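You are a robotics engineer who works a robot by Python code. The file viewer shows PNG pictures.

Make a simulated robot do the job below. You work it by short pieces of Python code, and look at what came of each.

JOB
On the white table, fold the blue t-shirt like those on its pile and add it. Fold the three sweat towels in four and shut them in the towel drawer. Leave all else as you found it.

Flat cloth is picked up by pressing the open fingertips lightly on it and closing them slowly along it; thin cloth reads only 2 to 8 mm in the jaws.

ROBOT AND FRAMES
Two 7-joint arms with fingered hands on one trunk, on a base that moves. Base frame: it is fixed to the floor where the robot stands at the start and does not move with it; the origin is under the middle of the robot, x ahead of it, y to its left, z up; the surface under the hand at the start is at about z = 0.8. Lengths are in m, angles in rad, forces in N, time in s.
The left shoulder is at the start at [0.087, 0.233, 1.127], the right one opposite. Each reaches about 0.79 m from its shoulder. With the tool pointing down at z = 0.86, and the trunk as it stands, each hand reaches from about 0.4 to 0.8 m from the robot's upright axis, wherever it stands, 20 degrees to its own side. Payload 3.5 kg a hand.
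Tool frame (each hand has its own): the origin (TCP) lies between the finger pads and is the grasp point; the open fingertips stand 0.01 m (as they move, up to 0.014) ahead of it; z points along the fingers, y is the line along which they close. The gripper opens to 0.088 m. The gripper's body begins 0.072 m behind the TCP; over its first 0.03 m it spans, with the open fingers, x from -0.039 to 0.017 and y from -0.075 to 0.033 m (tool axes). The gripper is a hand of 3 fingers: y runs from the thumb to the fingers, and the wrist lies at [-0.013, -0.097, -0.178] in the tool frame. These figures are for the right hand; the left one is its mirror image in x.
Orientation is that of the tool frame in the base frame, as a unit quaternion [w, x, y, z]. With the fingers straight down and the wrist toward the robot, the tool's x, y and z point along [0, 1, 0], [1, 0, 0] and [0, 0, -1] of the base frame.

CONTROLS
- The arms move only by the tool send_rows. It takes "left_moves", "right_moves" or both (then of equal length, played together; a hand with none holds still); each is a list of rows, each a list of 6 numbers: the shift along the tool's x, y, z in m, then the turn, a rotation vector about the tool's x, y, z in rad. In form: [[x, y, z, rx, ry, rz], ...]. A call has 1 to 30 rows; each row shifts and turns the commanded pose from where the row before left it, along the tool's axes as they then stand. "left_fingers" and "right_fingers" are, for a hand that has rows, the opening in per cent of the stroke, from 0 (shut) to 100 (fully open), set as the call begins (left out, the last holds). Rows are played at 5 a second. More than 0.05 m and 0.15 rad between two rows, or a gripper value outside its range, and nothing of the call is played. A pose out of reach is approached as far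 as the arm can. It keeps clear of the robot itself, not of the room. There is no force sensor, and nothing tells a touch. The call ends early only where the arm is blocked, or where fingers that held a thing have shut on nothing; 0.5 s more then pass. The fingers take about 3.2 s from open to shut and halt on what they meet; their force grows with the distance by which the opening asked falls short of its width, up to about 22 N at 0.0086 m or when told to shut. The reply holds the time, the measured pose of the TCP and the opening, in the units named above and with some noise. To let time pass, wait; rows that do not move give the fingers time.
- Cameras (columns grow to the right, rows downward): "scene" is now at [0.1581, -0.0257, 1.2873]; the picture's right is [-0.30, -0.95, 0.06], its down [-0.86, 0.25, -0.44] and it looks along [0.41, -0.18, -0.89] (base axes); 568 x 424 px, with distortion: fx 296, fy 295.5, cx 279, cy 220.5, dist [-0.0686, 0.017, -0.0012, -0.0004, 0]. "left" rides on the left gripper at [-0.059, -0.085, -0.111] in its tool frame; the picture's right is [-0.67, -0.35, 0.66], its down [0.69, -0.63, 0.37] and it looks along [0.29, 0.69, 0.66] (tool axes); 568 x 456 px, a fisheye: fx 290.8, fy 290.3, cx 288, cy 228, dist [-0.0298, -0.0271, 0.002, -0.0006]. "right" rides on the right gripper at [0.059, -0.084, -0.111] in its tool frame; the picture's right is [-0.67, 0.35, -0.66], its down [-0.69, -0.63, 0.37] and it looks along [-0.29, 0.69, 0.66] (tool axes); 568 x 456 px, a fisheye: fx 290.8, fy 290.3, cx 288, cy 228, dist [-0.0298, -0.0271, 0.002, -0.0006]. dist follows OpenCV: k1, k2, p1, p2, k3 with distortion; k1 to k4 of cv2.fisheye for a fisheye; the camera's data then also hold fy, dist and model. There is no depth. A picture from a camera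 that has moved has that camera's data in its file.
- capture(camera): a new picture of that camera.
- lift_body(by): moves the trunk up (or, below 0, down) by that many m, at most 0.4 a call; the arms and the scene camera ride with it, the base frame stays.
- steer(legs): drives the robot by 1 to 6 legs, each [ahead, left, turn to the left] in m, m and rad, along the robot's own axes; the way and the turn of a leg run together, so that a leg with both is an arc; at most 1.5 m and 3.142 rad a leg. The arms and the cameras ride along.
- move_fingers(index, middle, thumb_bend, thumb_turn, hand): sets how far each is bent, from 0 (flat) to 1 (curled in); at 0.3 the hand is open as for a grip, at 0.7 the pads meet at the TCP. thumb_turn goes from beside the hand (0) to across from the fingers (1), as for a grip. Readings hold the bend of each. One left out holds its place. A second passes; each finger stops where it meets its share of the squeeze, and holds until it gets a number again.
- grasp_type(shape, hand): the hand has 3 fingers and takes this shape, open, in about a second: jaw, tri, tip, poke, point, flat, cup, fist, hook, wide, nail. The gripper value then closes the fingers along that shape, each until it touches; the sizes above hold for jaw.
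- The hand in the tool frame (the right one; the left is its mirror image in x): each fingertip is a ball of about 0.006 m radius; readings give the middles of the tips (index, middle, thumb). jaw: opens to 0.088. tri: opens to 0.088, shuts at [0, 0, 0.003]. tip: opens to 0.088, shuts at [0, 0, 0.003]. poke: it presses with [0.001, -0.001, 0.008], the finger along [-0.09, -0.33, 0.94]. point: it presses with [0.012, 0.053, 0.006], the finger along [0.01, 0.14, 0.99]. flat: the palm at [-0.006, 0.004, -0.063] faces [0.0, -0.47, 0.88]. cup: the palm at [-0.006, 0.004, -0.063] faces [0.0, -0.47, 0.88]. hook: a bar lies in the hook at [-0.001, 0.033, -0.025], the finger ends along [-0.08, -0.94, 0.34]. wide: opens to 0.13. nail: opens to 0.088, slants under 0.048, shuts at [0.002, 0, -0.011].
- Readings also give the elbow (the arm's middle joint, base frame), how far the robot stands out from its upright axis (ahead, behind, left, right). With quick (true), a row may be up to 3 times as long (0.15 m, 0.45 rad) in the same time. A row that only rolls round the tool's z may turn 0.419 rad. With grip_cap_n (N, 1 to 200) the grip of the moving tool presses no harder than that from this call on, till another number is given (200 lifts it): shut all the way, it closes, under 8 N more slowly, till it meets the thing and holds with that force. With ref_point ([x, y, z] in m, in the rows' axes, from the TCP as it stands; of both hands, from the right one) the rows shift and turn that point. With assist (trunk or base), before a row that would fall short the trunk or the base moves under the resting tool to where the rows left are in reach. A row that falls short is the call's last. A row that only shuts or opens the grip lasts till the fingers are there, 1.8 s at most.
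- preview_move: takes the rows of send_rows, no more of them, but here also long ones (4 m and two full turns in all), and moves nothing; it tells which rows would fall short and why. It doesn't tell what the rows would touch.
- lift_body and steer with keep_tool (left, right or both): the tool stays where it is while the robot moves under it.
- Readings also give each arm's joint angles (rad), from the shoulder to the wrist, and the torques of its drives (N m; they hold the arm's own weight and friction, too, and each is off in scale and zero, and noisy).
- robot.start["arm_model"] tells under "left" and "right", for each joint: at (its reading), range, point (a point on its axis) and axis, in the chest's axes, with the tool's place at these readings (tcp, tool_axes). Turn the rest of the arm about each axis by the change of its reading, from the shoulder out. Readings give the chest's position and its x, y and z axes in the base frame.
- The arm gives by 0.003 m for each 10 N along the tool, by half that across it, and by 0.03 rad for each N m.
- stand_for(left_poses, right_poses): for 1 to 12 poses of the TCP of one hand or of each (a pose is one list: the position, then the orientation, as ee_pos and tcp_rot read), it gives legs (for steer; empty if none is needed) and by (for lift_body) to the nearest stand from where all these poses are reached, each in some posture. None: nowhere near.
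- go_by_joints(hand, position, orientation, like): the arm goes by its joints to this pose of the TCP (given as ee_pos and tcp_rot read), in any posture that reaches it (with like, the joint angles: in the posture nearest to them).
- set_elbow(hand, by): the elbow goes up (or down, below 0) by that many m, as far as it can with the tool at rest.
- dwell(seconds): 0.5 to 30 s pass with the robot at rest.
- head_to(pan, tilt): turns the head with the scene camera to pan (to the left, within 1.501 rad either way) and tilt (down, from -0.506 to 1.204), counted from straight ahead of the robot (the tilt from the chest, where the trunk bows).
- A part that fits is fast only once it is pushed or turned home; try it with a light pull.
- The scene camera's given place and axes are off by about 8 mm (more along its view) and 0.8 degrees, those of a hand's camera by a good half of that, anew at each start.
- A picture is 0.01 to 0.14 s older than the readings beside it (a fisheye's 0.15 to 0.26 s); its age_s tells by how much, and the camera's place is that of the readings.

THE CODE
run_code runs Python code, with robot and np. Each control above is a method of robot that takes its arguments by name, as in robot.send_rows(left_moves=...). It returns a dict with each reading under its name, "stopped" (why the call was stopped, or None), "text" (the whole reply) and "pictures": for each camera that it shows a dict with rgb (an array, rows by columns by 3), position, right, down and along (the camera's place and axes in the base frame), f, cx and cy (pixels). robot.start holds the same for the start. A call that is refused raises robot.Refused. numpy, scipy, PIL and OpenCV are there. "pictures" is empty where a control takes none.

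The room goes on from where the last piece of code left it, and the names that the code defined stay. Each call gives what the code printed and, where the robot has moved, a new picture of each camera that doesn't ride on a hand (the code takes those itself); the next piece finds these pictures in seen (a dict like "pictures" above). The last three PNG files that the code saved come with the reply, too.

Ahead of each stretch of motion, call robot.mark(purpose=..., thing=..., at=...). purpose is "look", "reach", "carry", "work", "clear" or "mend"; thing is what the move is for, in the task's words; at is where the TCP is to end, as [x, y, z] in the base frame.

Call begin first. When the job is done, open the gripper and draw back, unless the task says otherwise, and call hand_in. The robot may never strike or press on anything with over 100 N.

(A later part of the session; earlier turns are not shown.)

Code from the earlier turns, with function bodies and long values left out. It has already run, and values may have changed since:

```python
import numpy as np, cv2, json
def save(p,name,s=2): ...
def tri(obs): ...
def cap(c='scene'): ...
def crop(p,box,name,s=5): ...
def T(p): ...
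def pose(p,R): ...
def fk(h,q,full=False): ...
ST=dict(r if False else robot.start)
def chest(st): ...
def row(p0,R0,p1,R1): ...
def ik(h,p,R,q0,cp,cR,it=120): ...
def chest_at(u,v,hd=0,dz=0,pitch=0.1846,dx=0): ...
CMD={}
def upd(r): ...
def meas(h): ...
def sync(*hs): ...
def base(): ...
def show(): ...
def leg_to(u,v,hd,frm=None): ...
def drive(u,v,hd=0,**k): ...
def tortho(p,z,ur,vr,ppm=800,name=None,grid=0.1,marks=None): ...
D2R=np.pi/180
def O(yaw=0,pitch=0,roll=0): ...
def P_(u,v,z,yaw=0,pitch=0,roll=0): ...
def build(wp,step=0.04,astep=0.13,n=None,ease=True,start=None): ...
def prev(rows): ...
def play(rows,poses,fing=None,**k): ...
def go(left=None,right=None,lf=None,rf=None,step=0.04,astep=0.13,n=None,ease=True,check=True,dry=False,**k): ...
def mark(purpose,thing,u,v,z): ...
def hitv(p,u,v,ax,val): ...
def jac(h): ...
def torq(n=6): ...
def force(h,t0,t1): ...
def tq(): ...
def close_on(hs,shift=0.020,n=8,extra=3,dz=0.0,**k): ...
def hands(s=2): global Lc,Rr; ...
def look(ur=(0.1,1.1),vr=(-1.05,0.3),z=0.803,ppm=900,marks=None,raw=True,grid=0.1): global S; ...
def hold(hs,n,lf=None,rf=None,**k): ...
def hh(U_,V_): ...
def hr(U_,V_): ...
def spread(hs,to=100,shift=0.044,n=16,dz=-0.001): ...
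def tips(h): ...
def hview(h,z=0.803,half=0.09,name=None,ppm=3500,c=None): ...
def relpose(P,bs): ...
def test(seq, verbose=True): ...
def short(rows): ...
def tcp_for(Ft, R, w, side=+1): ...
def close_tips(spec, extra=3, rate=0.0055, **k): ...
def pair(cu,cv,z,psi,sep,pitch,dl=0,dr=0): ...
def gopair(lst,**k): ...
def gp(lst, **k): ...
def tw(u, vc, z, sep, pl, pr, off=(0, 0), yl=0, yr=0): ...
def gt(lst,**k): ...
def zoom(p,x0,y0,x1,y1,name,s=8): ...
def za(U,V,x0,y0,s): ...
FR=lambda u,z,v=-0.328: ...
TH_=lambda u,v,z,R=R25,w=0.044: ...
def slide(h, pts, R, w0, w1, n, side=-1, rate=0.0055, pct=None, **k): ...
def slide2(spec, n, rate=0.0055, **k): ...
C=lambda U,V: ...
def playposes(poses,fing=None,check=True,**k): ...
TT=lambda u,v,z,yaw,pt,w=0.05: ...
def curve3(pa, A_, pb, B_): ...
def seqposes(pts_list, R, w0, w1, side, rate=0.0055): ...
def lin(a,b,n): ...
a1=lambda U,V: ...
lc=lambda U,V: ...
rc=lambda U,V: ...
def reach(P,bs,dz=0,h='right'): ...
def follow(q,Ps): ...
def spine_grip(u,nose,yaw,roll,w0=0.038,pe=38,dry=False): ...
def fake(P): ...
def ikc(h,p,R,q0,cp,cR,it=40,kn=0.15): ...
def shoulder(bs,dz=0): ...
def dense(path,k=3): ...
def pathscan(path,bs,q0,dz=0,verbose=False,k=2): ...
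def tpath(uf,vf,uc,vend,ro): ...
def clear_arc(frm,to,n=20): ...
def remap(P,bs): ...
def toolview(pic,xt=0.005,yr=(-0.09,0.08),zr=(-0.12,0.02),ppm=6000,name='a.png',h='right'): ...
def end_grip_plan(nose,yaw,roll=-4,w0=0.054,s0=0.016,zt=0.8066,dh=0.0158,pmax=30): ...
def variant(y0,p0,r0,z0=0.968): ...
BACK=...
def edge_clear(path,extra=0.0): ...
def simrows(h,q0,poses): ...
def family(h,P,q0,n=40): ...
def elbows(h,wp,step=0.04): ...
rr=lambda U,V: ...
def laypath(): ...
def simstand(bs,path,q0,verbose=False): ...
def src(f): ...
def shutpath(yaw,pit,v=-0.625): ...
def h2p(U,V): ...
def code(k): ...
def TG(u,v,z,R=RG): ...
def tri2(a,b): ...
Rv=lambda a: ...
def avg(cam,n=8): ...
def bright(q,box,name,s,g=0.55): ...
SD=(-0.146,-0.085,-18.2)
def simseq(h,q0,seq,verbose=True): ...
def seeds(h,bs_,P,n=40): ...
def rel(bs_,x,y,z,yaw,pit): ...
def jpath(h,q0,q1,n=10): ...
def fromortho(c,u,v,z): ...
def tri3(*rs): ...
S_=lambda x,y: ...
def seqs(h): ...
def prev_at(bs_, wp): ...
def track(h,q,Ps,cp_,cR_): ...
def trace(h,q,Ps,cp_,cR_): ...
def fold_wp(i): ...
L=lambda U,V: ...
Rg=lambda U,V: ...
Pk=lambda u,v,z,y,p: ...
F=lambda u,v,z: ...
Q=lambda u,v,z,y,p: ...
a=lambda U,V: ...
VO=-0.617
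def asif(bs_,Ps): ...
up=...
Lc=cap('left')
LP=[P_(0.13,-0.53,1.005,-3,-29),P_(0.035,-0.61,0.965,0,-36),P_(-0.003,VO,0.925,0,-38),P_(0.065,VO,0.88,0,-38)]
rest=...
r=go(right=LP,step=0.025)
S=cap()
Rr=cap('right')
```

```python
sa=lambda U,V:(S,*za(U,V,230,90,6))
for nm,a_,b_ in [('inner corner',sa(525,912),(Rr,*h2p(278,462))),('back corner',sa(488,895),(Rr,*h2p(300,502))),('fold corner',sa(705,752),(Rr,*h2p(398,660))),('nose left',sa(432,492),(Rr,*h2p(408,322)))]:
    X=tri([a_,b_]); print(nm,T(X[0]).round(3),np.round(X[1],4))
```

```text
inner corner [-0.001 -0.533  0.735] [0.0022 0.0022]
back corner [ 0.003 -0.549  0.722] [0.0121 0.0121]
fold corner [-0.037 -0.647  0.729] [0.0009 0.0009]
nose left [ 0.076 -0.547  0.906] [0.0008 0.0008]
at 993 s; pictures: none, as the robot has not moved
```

```python
r=go(right=[P_(0.125,-0.628,0.812,0,-38),P_(0.172,-0.632,0.742,0,-38)],step=0.022); print(r['stopped']); show()
S=cap(); crop(S,(210,110,380,280),'c1.png',6); Rr=cap('right'); save(Rr,'r.png')
tortho(Rr,0.75,(-0.05,0.25),(-0.75,-0.47),3000,'o1.png',0.02)
```

```text
None
t 995.4 base [-0.146 -0.086] -0.328 chest [-0.12  -0.097  1.116] pitch 0.182
  left [0.4133 0.1016 0.9991] cmd [0.4136 0.1019 0.9988] w 0.0389 z [ 0.16 -0.06 -0.98] y [ 0.93 -0.31  0.17] elb [0.16 0.35 1.  ] q [ 0.35  1.14  0.28  2.26  1.55 -1.83  1.18]
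  right [ 0.1721 -0.6308  0.742 ] cmd [ 0.172 -0.632  0.742] w 0.0 z [-0.61  0.   -0.79] y [ 0.79 -0.   -0.61] elb [-0.02 -0.61  1.13] q [ 1.5   1.22 -1.98  1.37  2.14 -0.99  0.26]
at 996 s; pictures: scene, c1.png, r.png, o1.png
```

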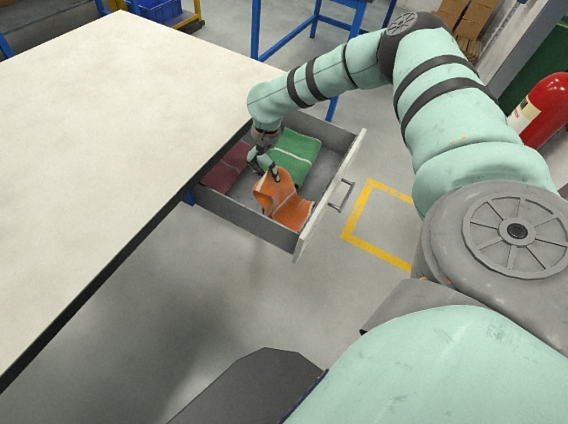

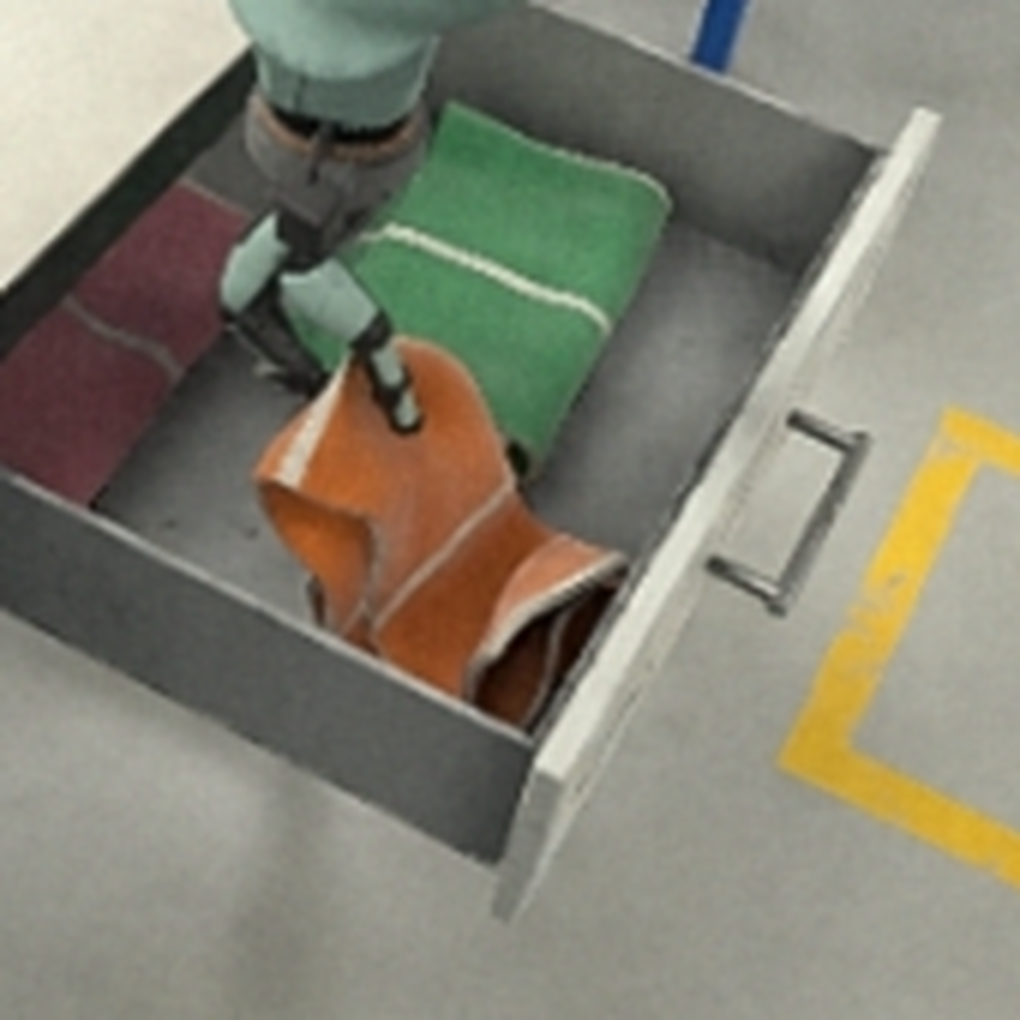

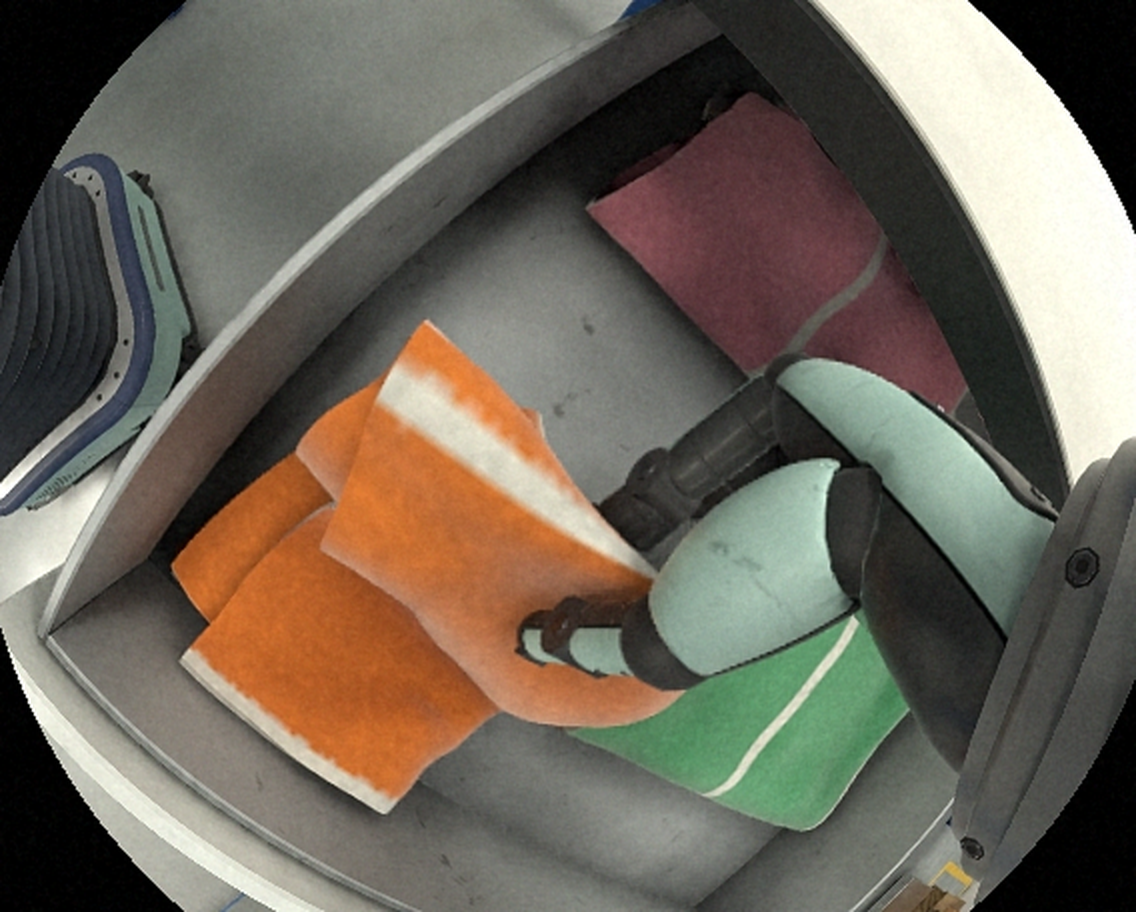

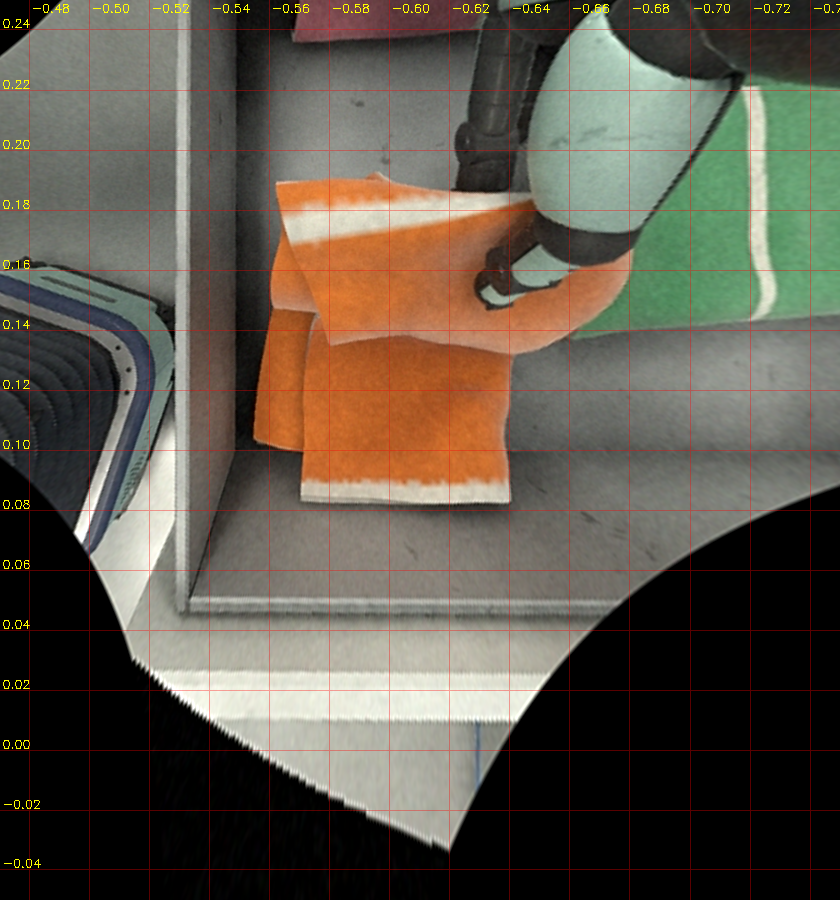

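```python
rest=[P_(0.203,-0.630,0.722,0,-37),P_(0.224,-0.627,0.702,1,-32),P_(0.232,-0.625,0.690,3,-26)]
print(edge_clear(rest))
t0=tq()
r=go(right=rest,step=0.016); print(r['stopped']); show(); print(force('right',t0,tq()))
S=cap(); crop(S,(200,110,370,280),'c1.png',6); Rr=cap('right'); save(Rr,'r.png')
tortho(Rr,0.665,(0.0,0.32),(-0.76,-0.49),3000,'o1.png',0.02)
```

```text
[0.052 0.045 0.037 0.03  0.023 0.019 0.015 0.012 0.009 0.009 0.009 0.009 0.009]
None
t 997.7 base [-0.146 -0.086] -0.328 chest [-0.12  -0.096  1.116] pitch 0.181
  left [0.4132 0.1016 0.9991] cmd [0.4136 0.1019 0.9988] w 0.0389 z [ 0.16 -0.06 -0.98] y [ 0.93 -0.31  0.17] elb [0.16 0.35 1.  ] q [ 0.35  1.14  0.28  2.26  1.55 -1.83  1.17]
  right [ 0.2326 -0.6241  0.6905] cmd [ 0.232 -0.625  0.69 ] w 0.0 z [-0.44 -0.02 -0.9 ] y [ 0.9   0.05 -0.44] elb [ 0.01 -0.6   1.08] q [ 1.37  1.07 -1.88  1.17  2.1  -0.73  0.07]
[-0.1103  1.3476 -1.8053]
at 998 s; pictures: scene, c1.png, r.png, o1.png
```

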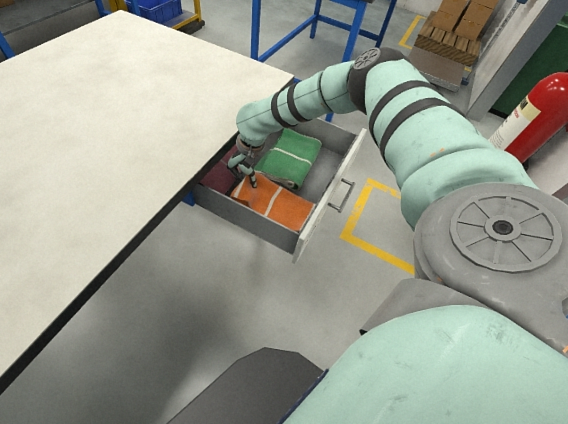

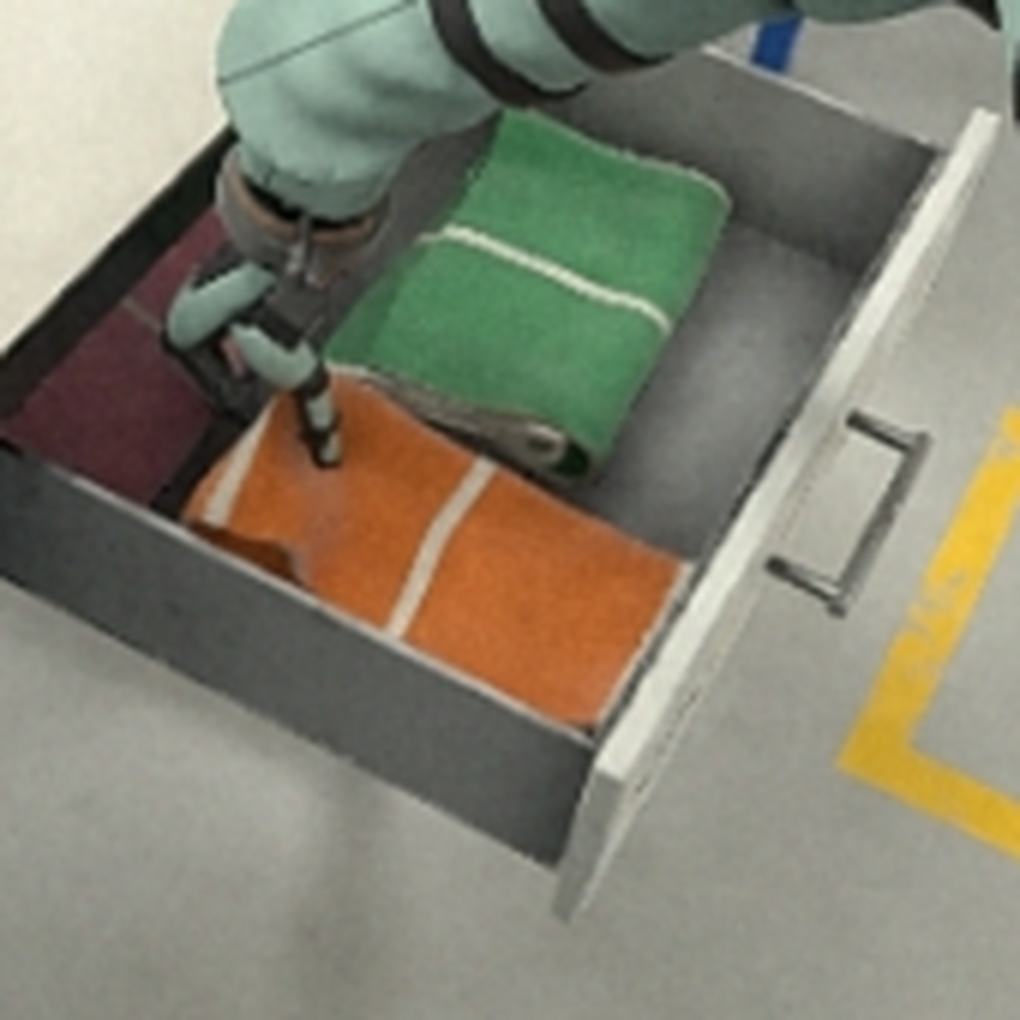

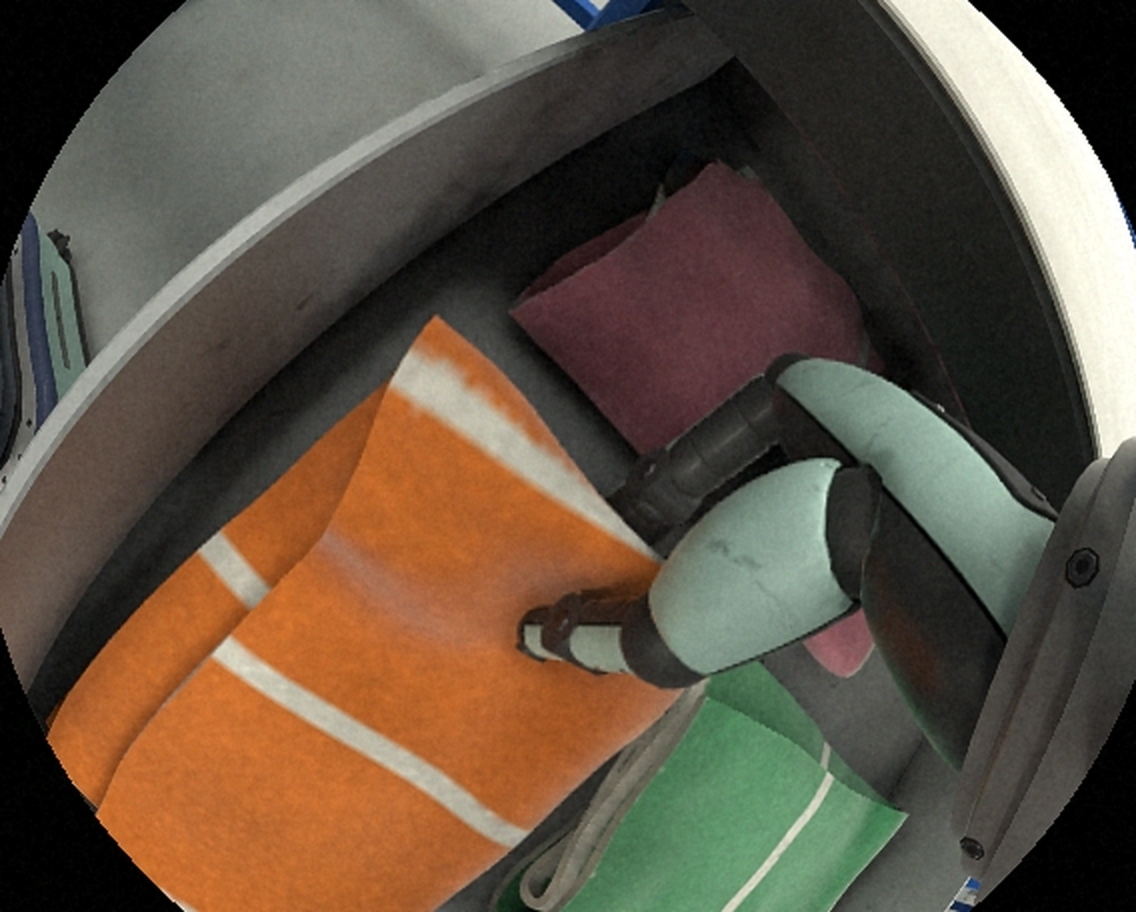

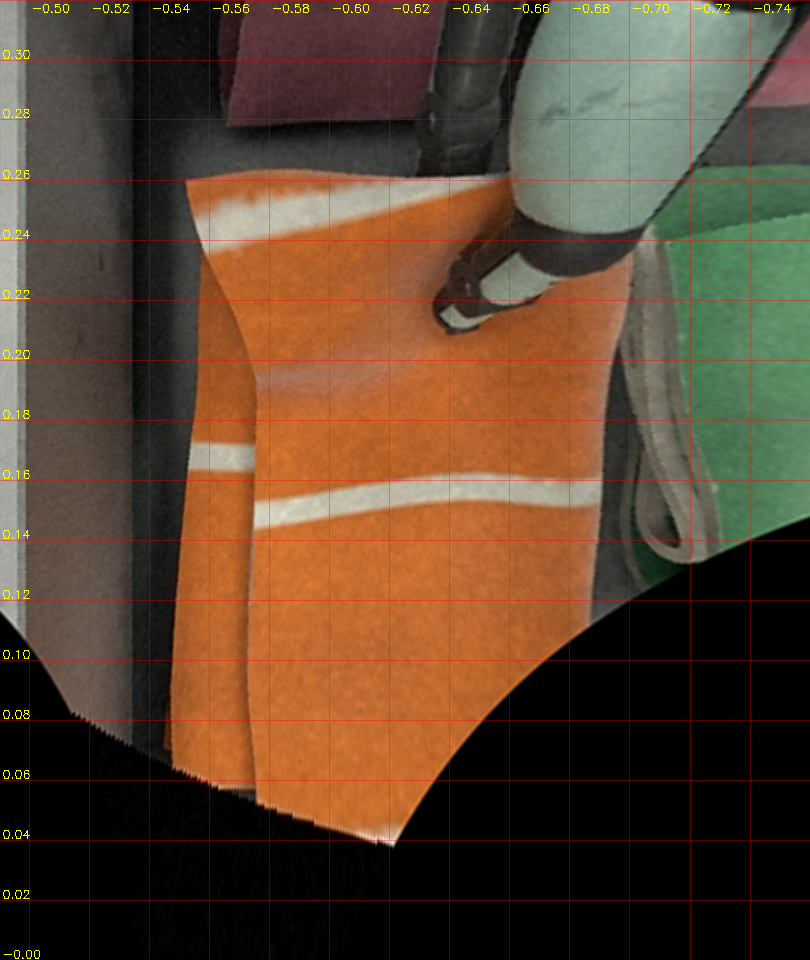

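```python
sa=lambda U,V:(S,*za(U,V,200,110,6))
print(T(S['position']),T(Rr['position']))
for z in (0.66,0.67,0.68,0.69,0.70):
    print(z,'hem S',np.round(hitv(*sa(640,650),2,z),3),np.round(hitv(*sa(686,565),2,z),3),np.round(hitv(*sa(598,725),2,z),3),'R',np.round(hitv(Rr,*h2p(190,907),2,z),3))
for nm,a_,b_ in [('stripe right',sa(487,465),(Rr,*h2p(522,838))),('stripe left',sa(395,637),(Rr,*h2p(222,645))),('nose left',sa(185,517),(Rr,*h2p(436,317)))]:
    X=tri([a_,b_]); print(nm,T(X[0]).round(3),np.round(X[1],4))
for pit in(-26,-20,-14,-8,-2):
    print(pit,[ (u,float(edge_clear([P_(u,-0.625,0.686,3,pit)])[-1]),float(edge_clear([P_(u,-0.625,0.686,3,pit)],0.03)[-1])) for u in(0.235,0.245,0.255,0.265)])
```

```text
[-0.0236 -0.179   1.2998] [ 0.2015 -0.5657  0.8258]
0.66 hem S [ 0.055 -0.633  0.66 ] [ 0.057 -0.687  0.66 ] [ 0.054 -0.588  0.66 ] R [ 0.039 -0.623  0.66 ]
0.67 hem S [ 0.054 -0.626  0.67 ] [ 0.056 -0.679  0.67 ] [ 0.053 -0.581  0.67 ] R [ 0.048 -0.62   0.67 ]
0.68 hem S [ 0.053 -0.619  0.68 ] [ 0.054 -0.671  0.68 ] [ 0.052 -0.575  0.68 ] R [ 0.058 -0.616  0.68 ]
0.69 hem S [ 0.051 -0.612  0.69 ] [ 0.053 -0.663  0.69 ] [ 0.051 -0.569  0.69 ] R [ 0.068 -0.613  0.69 ]
0.7 hem S [ 0.05  -0.605  0.7  ] [ 0.052 -0.656  0.7  ] [ 0.049 -0.562  0.7  ] R [ 0.078 -0.609  0.7  ]
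stripe right [ 0.159 -0.684  0.67 ] [0.0019 0.0019]
stripe left [ 0.149 -0.576  0.667] [0.0008 0.0008]
nose left [ 0.242 -0.556  0.709] [0.0012 0.0012]
-26 [(0.235, 0.008, 0.008), (0.245, 0.0, 0.0), (0.255, 0.0, 0.0), (0.265, 0.0, 0.0)]
-20 [(0.235, 0.012, 0.012), (0.245, 0.003, 0.003), (0.255, 0.0, 0.0), (0.265, 0.0, 0.0)]
-14 [(0.235, 0.016, 0.016), (0.245, 0.007, 0.007), (0.255, 0.0, 0.0), (0.265, 0.0, 0.0)]
-8 [(0.235, 0.019, 0.019), (0.245, 0.011, 0.011), (0.255, 0.004, 0.004), (0.265, 0.0, 0.0)]
-2 [(0.235, 0.022, 0.022), (0.245, 0.014, 0.014), (0.255, 0.006, 0.006), (0.265, 0.0, 0.0)]
at 998 s; pictures: none, as the robot has not moved
```

```python
A2=P_(0.241,-0.624,0.686,4,-16); A3=P_(0.248,-0.624,0.686,4,-4)
print(edge_clear([A2,A3],0.03))
if go(right=[A2,A3],n=11,ease=False,dry=True):
    mark('clear','orange sweat towel',0.248,-0.624,0.686)
    t0=tq()
    r=go(right=[A2,A3],n=11,ease=False,rf=80); print(r['stopped'])
    show(); print(force('right',t0,tq()),np.round(tips('right'),3))
S=cap(); crop(S,(200,110,370,280),'c1.png',6); Rr=cap('right'); save(Rr,'r.png')
tortho(Rr,0.665,(0.0,0.36),(-0.76,-0.49),2800,'o1.png',0.02)
```

```text
[0.009 0.009 0.009 0.009 0.009 0.01  0.01  0.01  0.01 ]
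11 every row is in reach
None
t 1000.5 base [-0.146 -0.086] -0.328 chest [-0.12  -0.096  1.116] pitch 0.182
  left [0.4134 0.1016 0.9988] cmd [0.4136 0.1019 0.9988] w 0.0389 z [ 0.16 -0.06 -0.98] y [ 0.93 -0.31  0.17] elb [0.16 0.35 1.  ] q [ 0.35  1.14  0.28  2.26  1.55 -1.83  1.18]
  right [ 0.2479 -0.6239  0.6862] cmd [ 0.248 -0.624  0.686] w 0.0702 z [-0.07 -0.01 -1.  ] y [ 1.    0.07 -0.07] elb [-0.04 -0.62  1.08] q [ 1.25  1.2  -1.83  1.35  1.88 -0.19 -0.09]
[ 2.7791 -1.4239 -2.2392] [[ 0.288 -0.616  0.68 ]
 [ 0.289 -0.631  0.681]
 [ 0.206 -0.627  0.687]]
at 1000 s; pictures: scene, c1.png, r.png, o1.png
```

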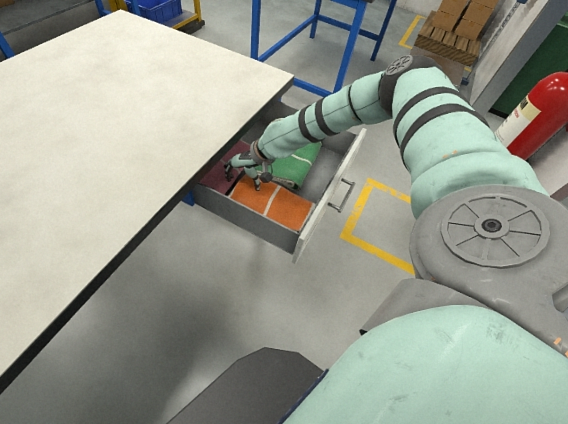

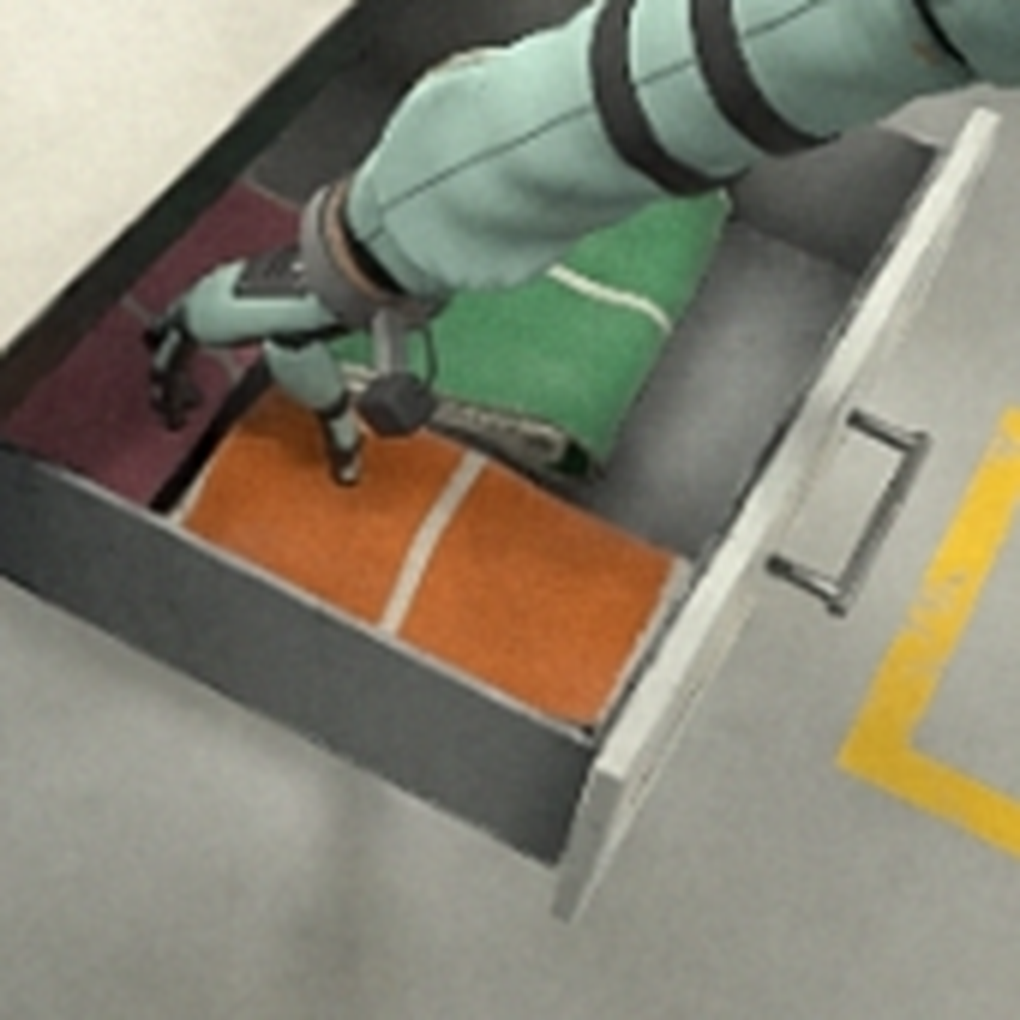

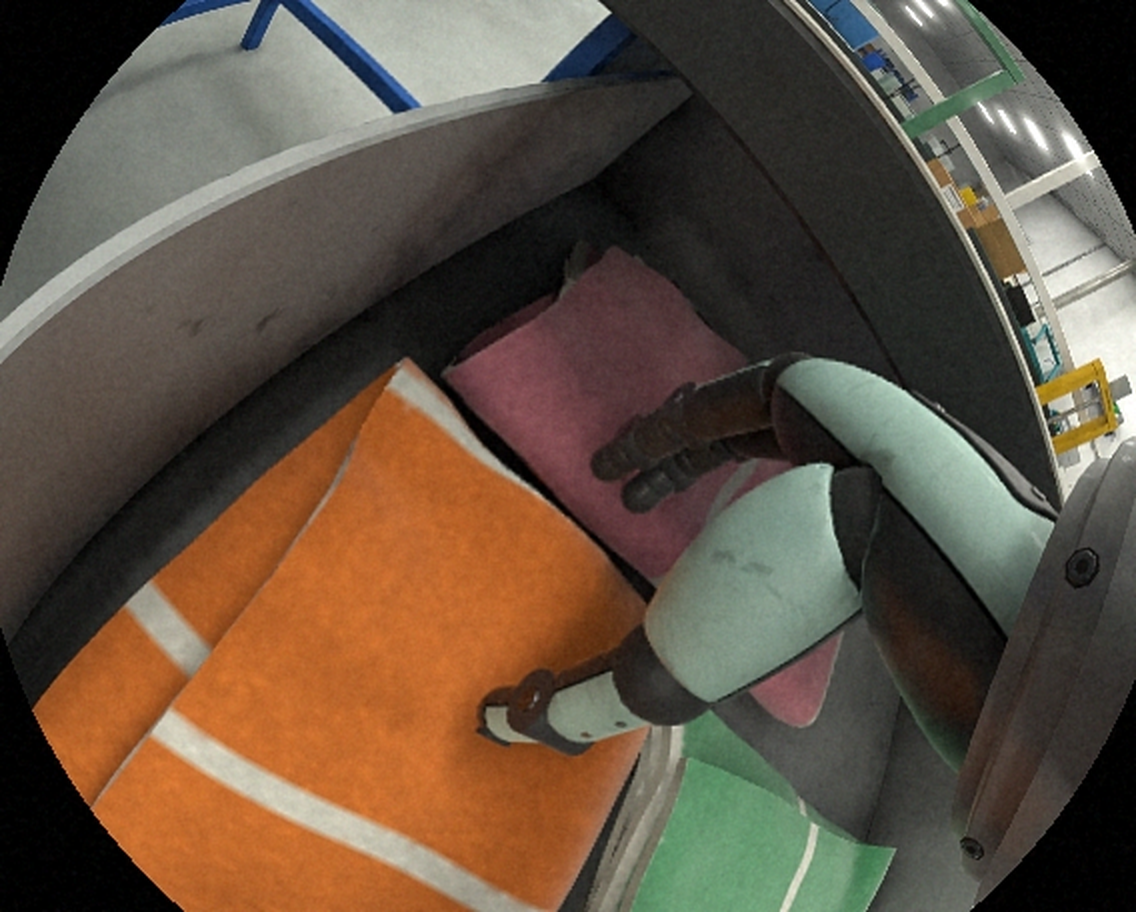

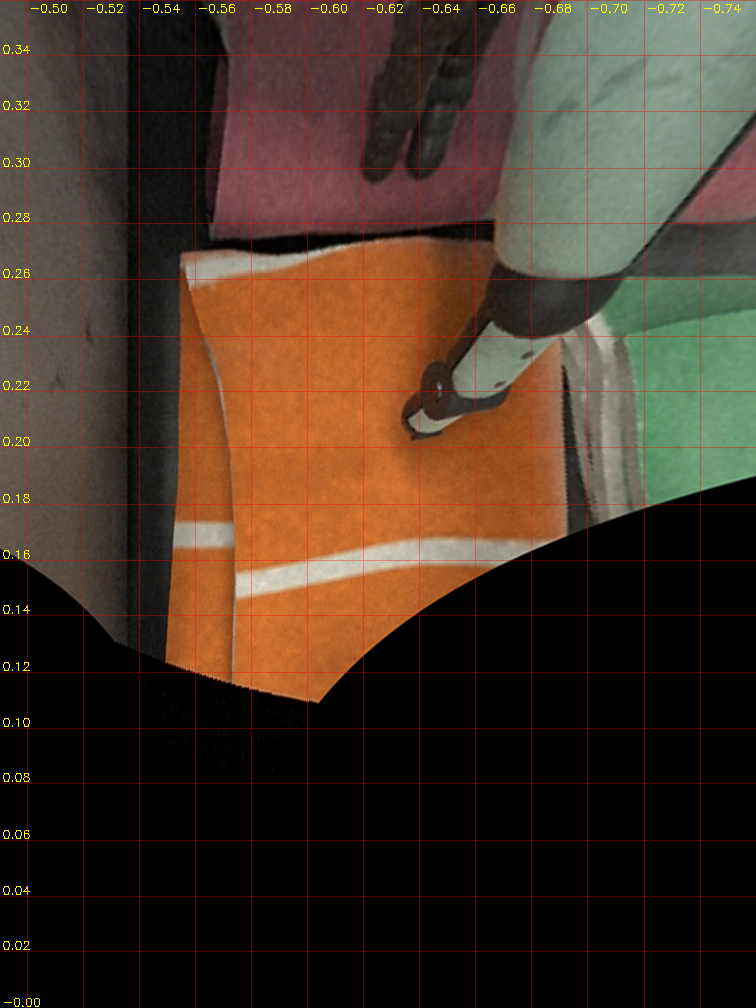

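```python
def shutpath(yaw,pit,v=-0.625):
    return [P_(0.232,-0.624,0.712,3,-4),P_(0.19,-0.627,0.775,0,0),P_(0.10,-0.63,0.82,yaw*0.3,pit*0.3),P_(0.005,v,0.805,yaw*0.7,pit*0.7),P_(-0.025,v,0.75,yaw*0.9,pit*0.9),P_(0.0,v,0.708,yaw,pit),P_(0.15,v,0.708,yaw,pit),P_(0.306,v,0.708,yaw,pit)]
cp,cR=chest(ST)
for yaw,pit in [(-22,52),(-10,52),(0,52),(-22,40),(-35,52)]:
    SP=shutpath(yaw,pit); ps=[CMD['right']]+SP
    print(yaw,pit,robot.preview_move(right_moves=[[float(x) for x in row(*a,*b)] for a,b in zip(ps[:-1],ps[1:])])['text'][:400])
SP=shutpath(-22,52)
print(edge_clear(SP[:2],0.03))
trace('right',np.array(ST['right_joint angles']),SP,cp,cR)
print(BACK)
```

```text
-22 52 every row is in reach
right fingertips at the last pose, as now bent (base frame): [[0.494, -0.514, 0.739], [0.492, -0.529, 0.739], [0.442, -0.513, 0.674]]
-10 52 every row is in reach
right fingertips at the last pose, as now bent (base frame): [[0.493, -0.508, 0.739], [0.495, -0.523, 0.739], [0.442, -0.518, 0.674]]
0 52 every row is in reach
right fingertips at the last pose, as now bent (base frame): [[0.491, -0.503, 0.739], [0.495, -0.518, 0.739], [0.443, -0.522, 0.674]]
-22 40 every row is in reach
right fingertips at the last pose, as now bent (base frame): [[0.5, -0.514, 0.732], [0.498, -0.529, 0.732], [0.435, -0.513, 0.68]]
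-35 52 every row is in reach
right fingertips at the last pose, as now bent (base frame): [[0.494, -0.52, 0.739], [0.489, -0.534, 0.739], [0.443, -0.508, 0.674]]
[0.01  0.01  0.009 0.011 0.013 0.017 0.023 0.034 0.045]
[ 0.232 -0.624  0.712] err 0.0003 elb [-0.04 -0.62  1.11] [ 1.35  1.28 -1.94  1.46  1.79 -0.16  0.04]
[ 0.19  -0.627  0.775] err 0.0003 elb [-0.11 -0.64  1.15] [ 1.38  1.56 -1.89  1.76  1.21 -0.19  0.61]
[ 0.1  -0.63  0.82] err 0.0003 elb [-0.25 -0.62  1.16] [-0.53  1.76 -0.02  2.04 -0.48 -0.21  2.16]
[ 0.005 -0.625  0.805] err 0.0003 elb [-0.41 -0.45  0.98] [-0.72  0.72  0.38  2.09 -1.07  0.21  1.8 ]
[-0.025 -0.625  0.75 ] err 0.0003 elb [-0.37 -0.34  0.88] [-0.55  0.24  0.53  1.86 -1.03  0.66  1.18]
[-0.    -0.625  0.708] err 0.0001 elb [-0.32 -0.33  0.85] [-0.4   0.11  0.56  1.67 -1.    0.8   0.91]
[ 0.15  -0.625  0.708] err 0.0000 elb [-0.23 -0.37  0.82] [-0.1   0.13  0.41  1.59 -1.09  0.47  1.05]
[ 0.306 -0.625  0.708] err 0.0003 elb [-0.1  -0.39  0.82] [ 0.32  0.1   0.4   1.24 -1.12  0.36  0.96]
[[ 0.012  0.006]
 [ 0.027 -0.005]
 [ 0.043 -0.022]
 [ 0.045 -0.062]
 [ 0.036 -0.073]
 [ 0.021 -0.087]
 [ 0.    -0.101]
 [-0.02  -0.11 ]
 [-0.018 -0.125]
 [-0.028 -0.15 ]
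 [-0.045 -0.18 ]]
at 1000 s; pictures: scene
```

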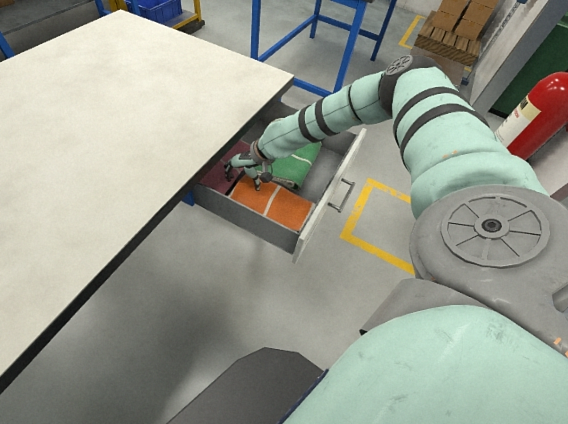

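```python
for pit in (52,60,66):
    print(pit,[(z,float(edge_clear([P_(0.306,-0.625,z,-22,pit)])[-1])) for z in (0.708,0.695,0.685,0.675)])
    R_=O(-22,pit); print('  lead',np.round([max(T(R_@np.array([x,y,z]))[0] for x in (-0.012,0.008)) for y,z in BACK[:4]],4))
mark('clear','orange sweat towel',0.13,-0.63,0.82)
r=go(right=[P_(0.232,-0.624,0.712,3,-4),P_(0.19,-0.627,0.775,0,-3),P_(0.135,-0.63,0.815,-3,2)],step=0.025); print(r['stopped']); show()
S=cap(); crop(S,(190,100,380,280),'c1.png',5); Rr=cap('right'); save(Rr,'r.png')
tortho(Rr,0.665,(0.0,0.46),(-0.96,-0.49),2200,'o1.png',0.05)
```

```text
52 [(0.708, 0.0), (0.695, 0.0), (0.685, 0.007), (0.675, 0.015)]
  lead [ 0.0142  0.0148  0.0115 -0.0166]
60 [(0.708, 0.0), (0.695, 0.007), (0.685, 0.015), (0.675, 0.023)]
  lead [ 0.0134  0.0115  0.0053 -0.0259]
66 [(0.708, 0.001), (0.695, 0.012), (0.685, 0.02), (0.675, 0.029)]
  lead [ 0.0126  0.0089  0.0006 -0.0325]
None
t 1002.7 base [-0.146 -0.086] -0.328 chest [-0.12  -0.097  1.116] pitch 0.181
  left [0.4134 0.1014 0.999 ] cmd [0.4136 0.1019 0.9988] w 0.0389 z [ 0.16 -0.06 -0.98] y [ 0.93 -0.31  0.17] elb [0.16 0.35 1.  ] q [ 0.36  1.14  0.28  2.26  1.55 -1.83  1.17]
  right [ 0.1348 -0.6292  0.8159] cmd [ 0.135 -0.63   0.815] w 0.0702 z [ 0.04 -0.   -1.  ] y [ 1.   -0.05  0.04] elb [-0.18 -0.63  1.19] q [ 1.38  1.82 -1.88  2.    1.01 -0.21  0.78]
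at 1003 s; pictures: scene, c1.png, r.png, o1.png
```

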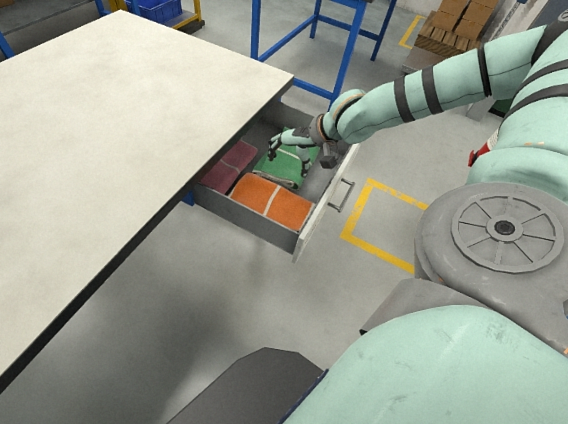

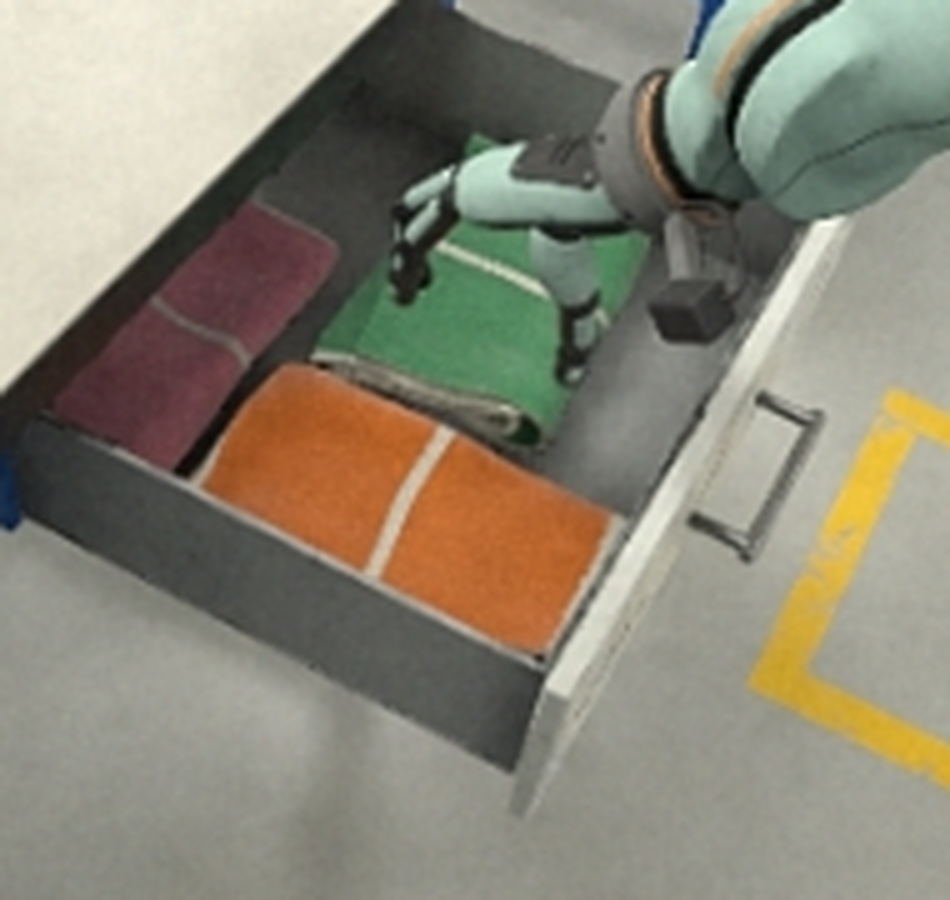

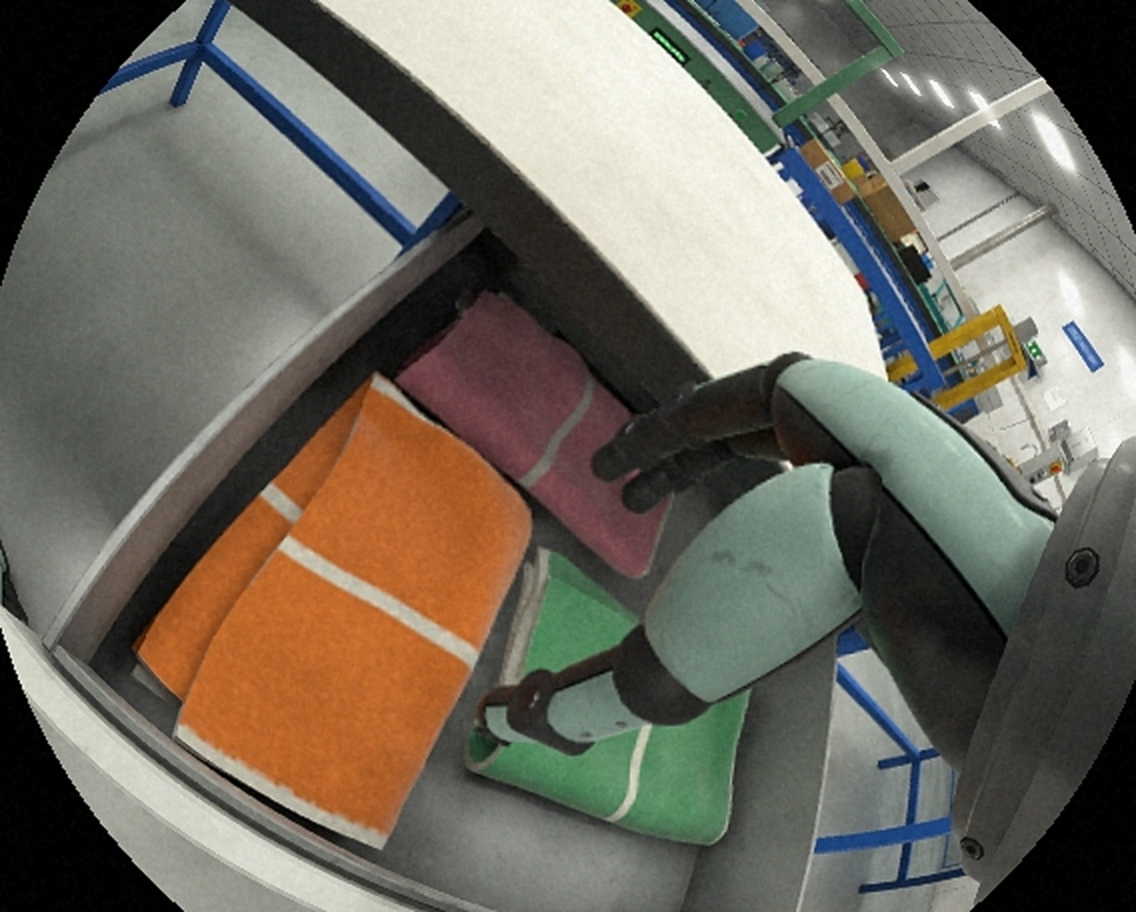

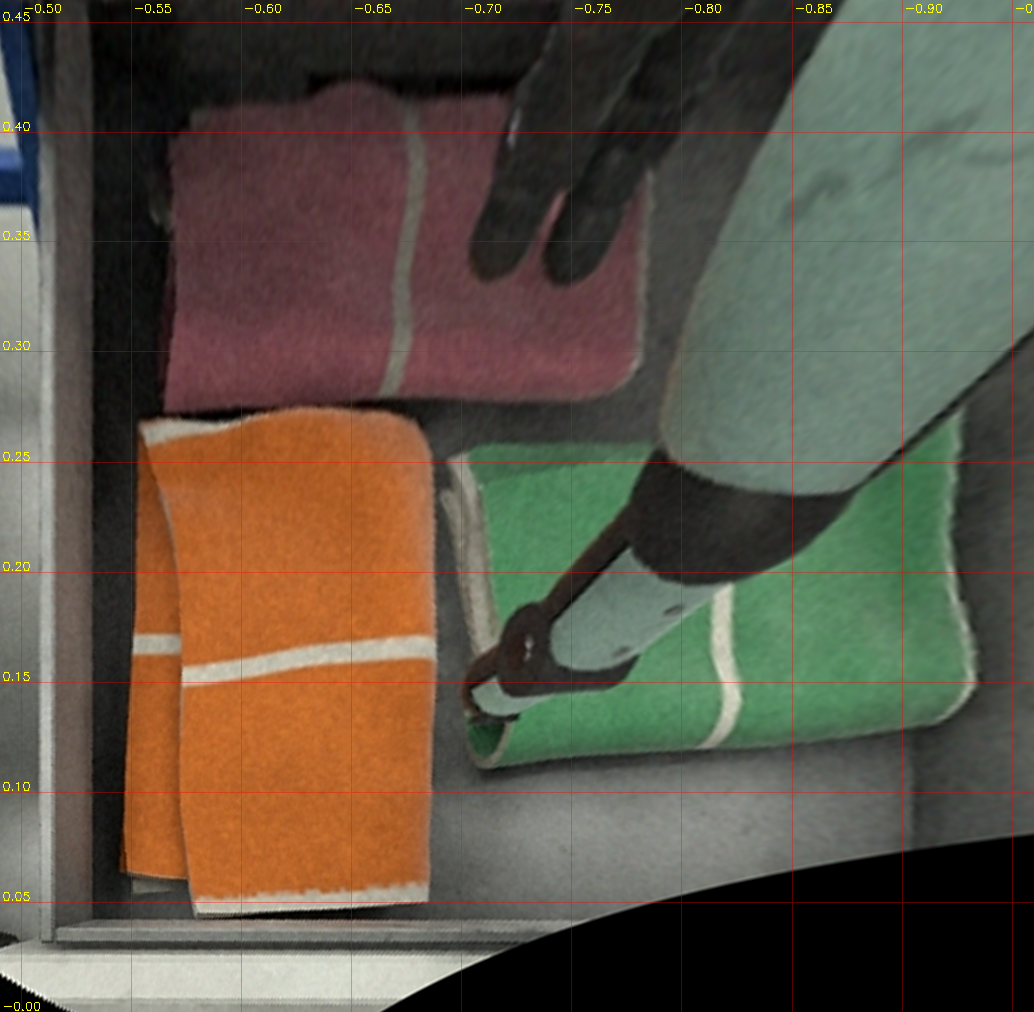

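```python
VS=-0.62
SA=[P_(0.065,-0.627,0.822,-8,17),P_(-0.005,VS,0.80,-16,39),P_(-0.028,VS,0.745,-20,54),P_(-0.004,VS,0.688,-22,60)]
SB=[P_(0.15,VS,0.688,-22,60),P_(0.304,VS,0.688,-22,60)]
ps=[CMD['right']]+SA+SB
print(robot.preview_move(right_moves=[[float(x) for x in row(*a,*b)] for a,b in zip(ps[:-1],ps[1:])])['text'][:300])
cp,cR=chest(ST); trace('right',np.array(ST['right_joint angles']),SA+SB,cp,cR)
go(right=SA,step=0.025,astep=0.09,dry=True)
```

```text
every row is in reach
right fingertips at the last pose, as now bent (base frame): [[0.486, -0.509, 0.722], [0.485, -0.524, 0.722], [0.444, -0.51, 0.651]]
[ 0.065 -0.627  0.822] err 0.0003 elb [-0.23 -0.61  1.21] [ 0.88  1.99 -1.68  2.17 -1.05 -0.48  2.87]
[-0.005 -0.62   0.8  ] err 0.0510 elb [-0.23 -0.62  1.19] [ 1.33  1.94 -2.54  2.28 -0.93 -1.3   2.97]
[-0.028 -0.62   0.745] err 0.0476 elb [-0.38 -0.53  1.01] [-0.65  1.07 -0.29  1.9  -1.57 -1.04  2.97]
[-0.004 -0.62   0.688] err 0.0495 elb [-0.35 -0.52  0.95] [-0.41  0.95 -0.48  1.69 -1.55 -1.17  2.97]
[ 0.15  -0.62   0.688] err 0.0114 elb [-0.25 -0.53  0.9 ] [-0.    0.85 -0.58  1.45 -1.57 -1.03  2.97]
[ 0.304 -0.62   0.688] err 0.0047 elb [-0.11 -0.52  0.87] [ 0.43  0.67 -0.7   1.05 -1.57 -0.92  2.97]
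16 every row is in reach
at 1003 s; pictures: scene
```

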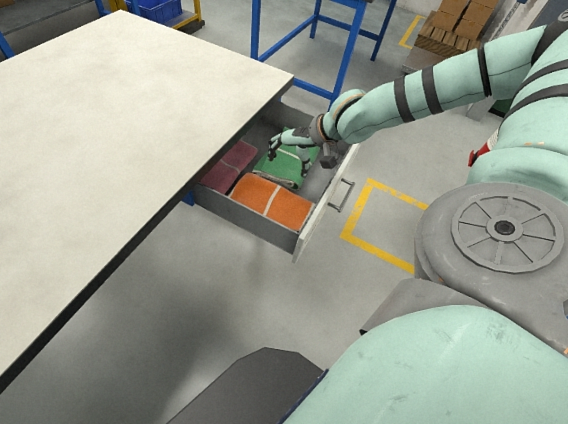

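```python
mark('reach','towel drawer',-0.004,VS,0.688)
r=go(right=SA,step=0.025,astep=0.09,rf=0); print(r['stopped']); show(); print(np.round(tips('right'),4))
S=cap(); save(S,'s.png'); Rr=cap('right'); save(Rr,'r.png')
go(right=SB,step=0.016,dry=True)
```

```text
None
t 1007.8 base [-0.146 -0.086] -0.328 chest [-0.122 -0.096  1.116] pitch 0.18
  left [0.413  0.1021 0.9993] cmd [0.4136 0.1019 0.9988] w 0.0389 z [ 0.16 -0.06 -0.98] y [ 0.93 -0.31  0.17] elb [0.16 0.35 1.  ] q [ 0.36  1.14  0.28  2.26  1.55 -1.83  1.17]
  right [-0.0038 -0.6189  0.6887] cmd [-0.004 -0.62   0.688] w 0.0 z [ 0.8  -0.32 -0.5 ] y [ 0.47 -0.18  0.87] elb [-0.35 -0.41  0.88] q [-0.46  0.46  0.11  1.47 -0.04  0.95  0.07]
[[ 0.0012 -0.6155  0.6888]
 [-0.0065 -0.6291  0.6879]
 [-0.0047 -0.6183  0.6837]]
22 every row is in reach
at 1008 s; pictures: scene, s.png, r.png
```

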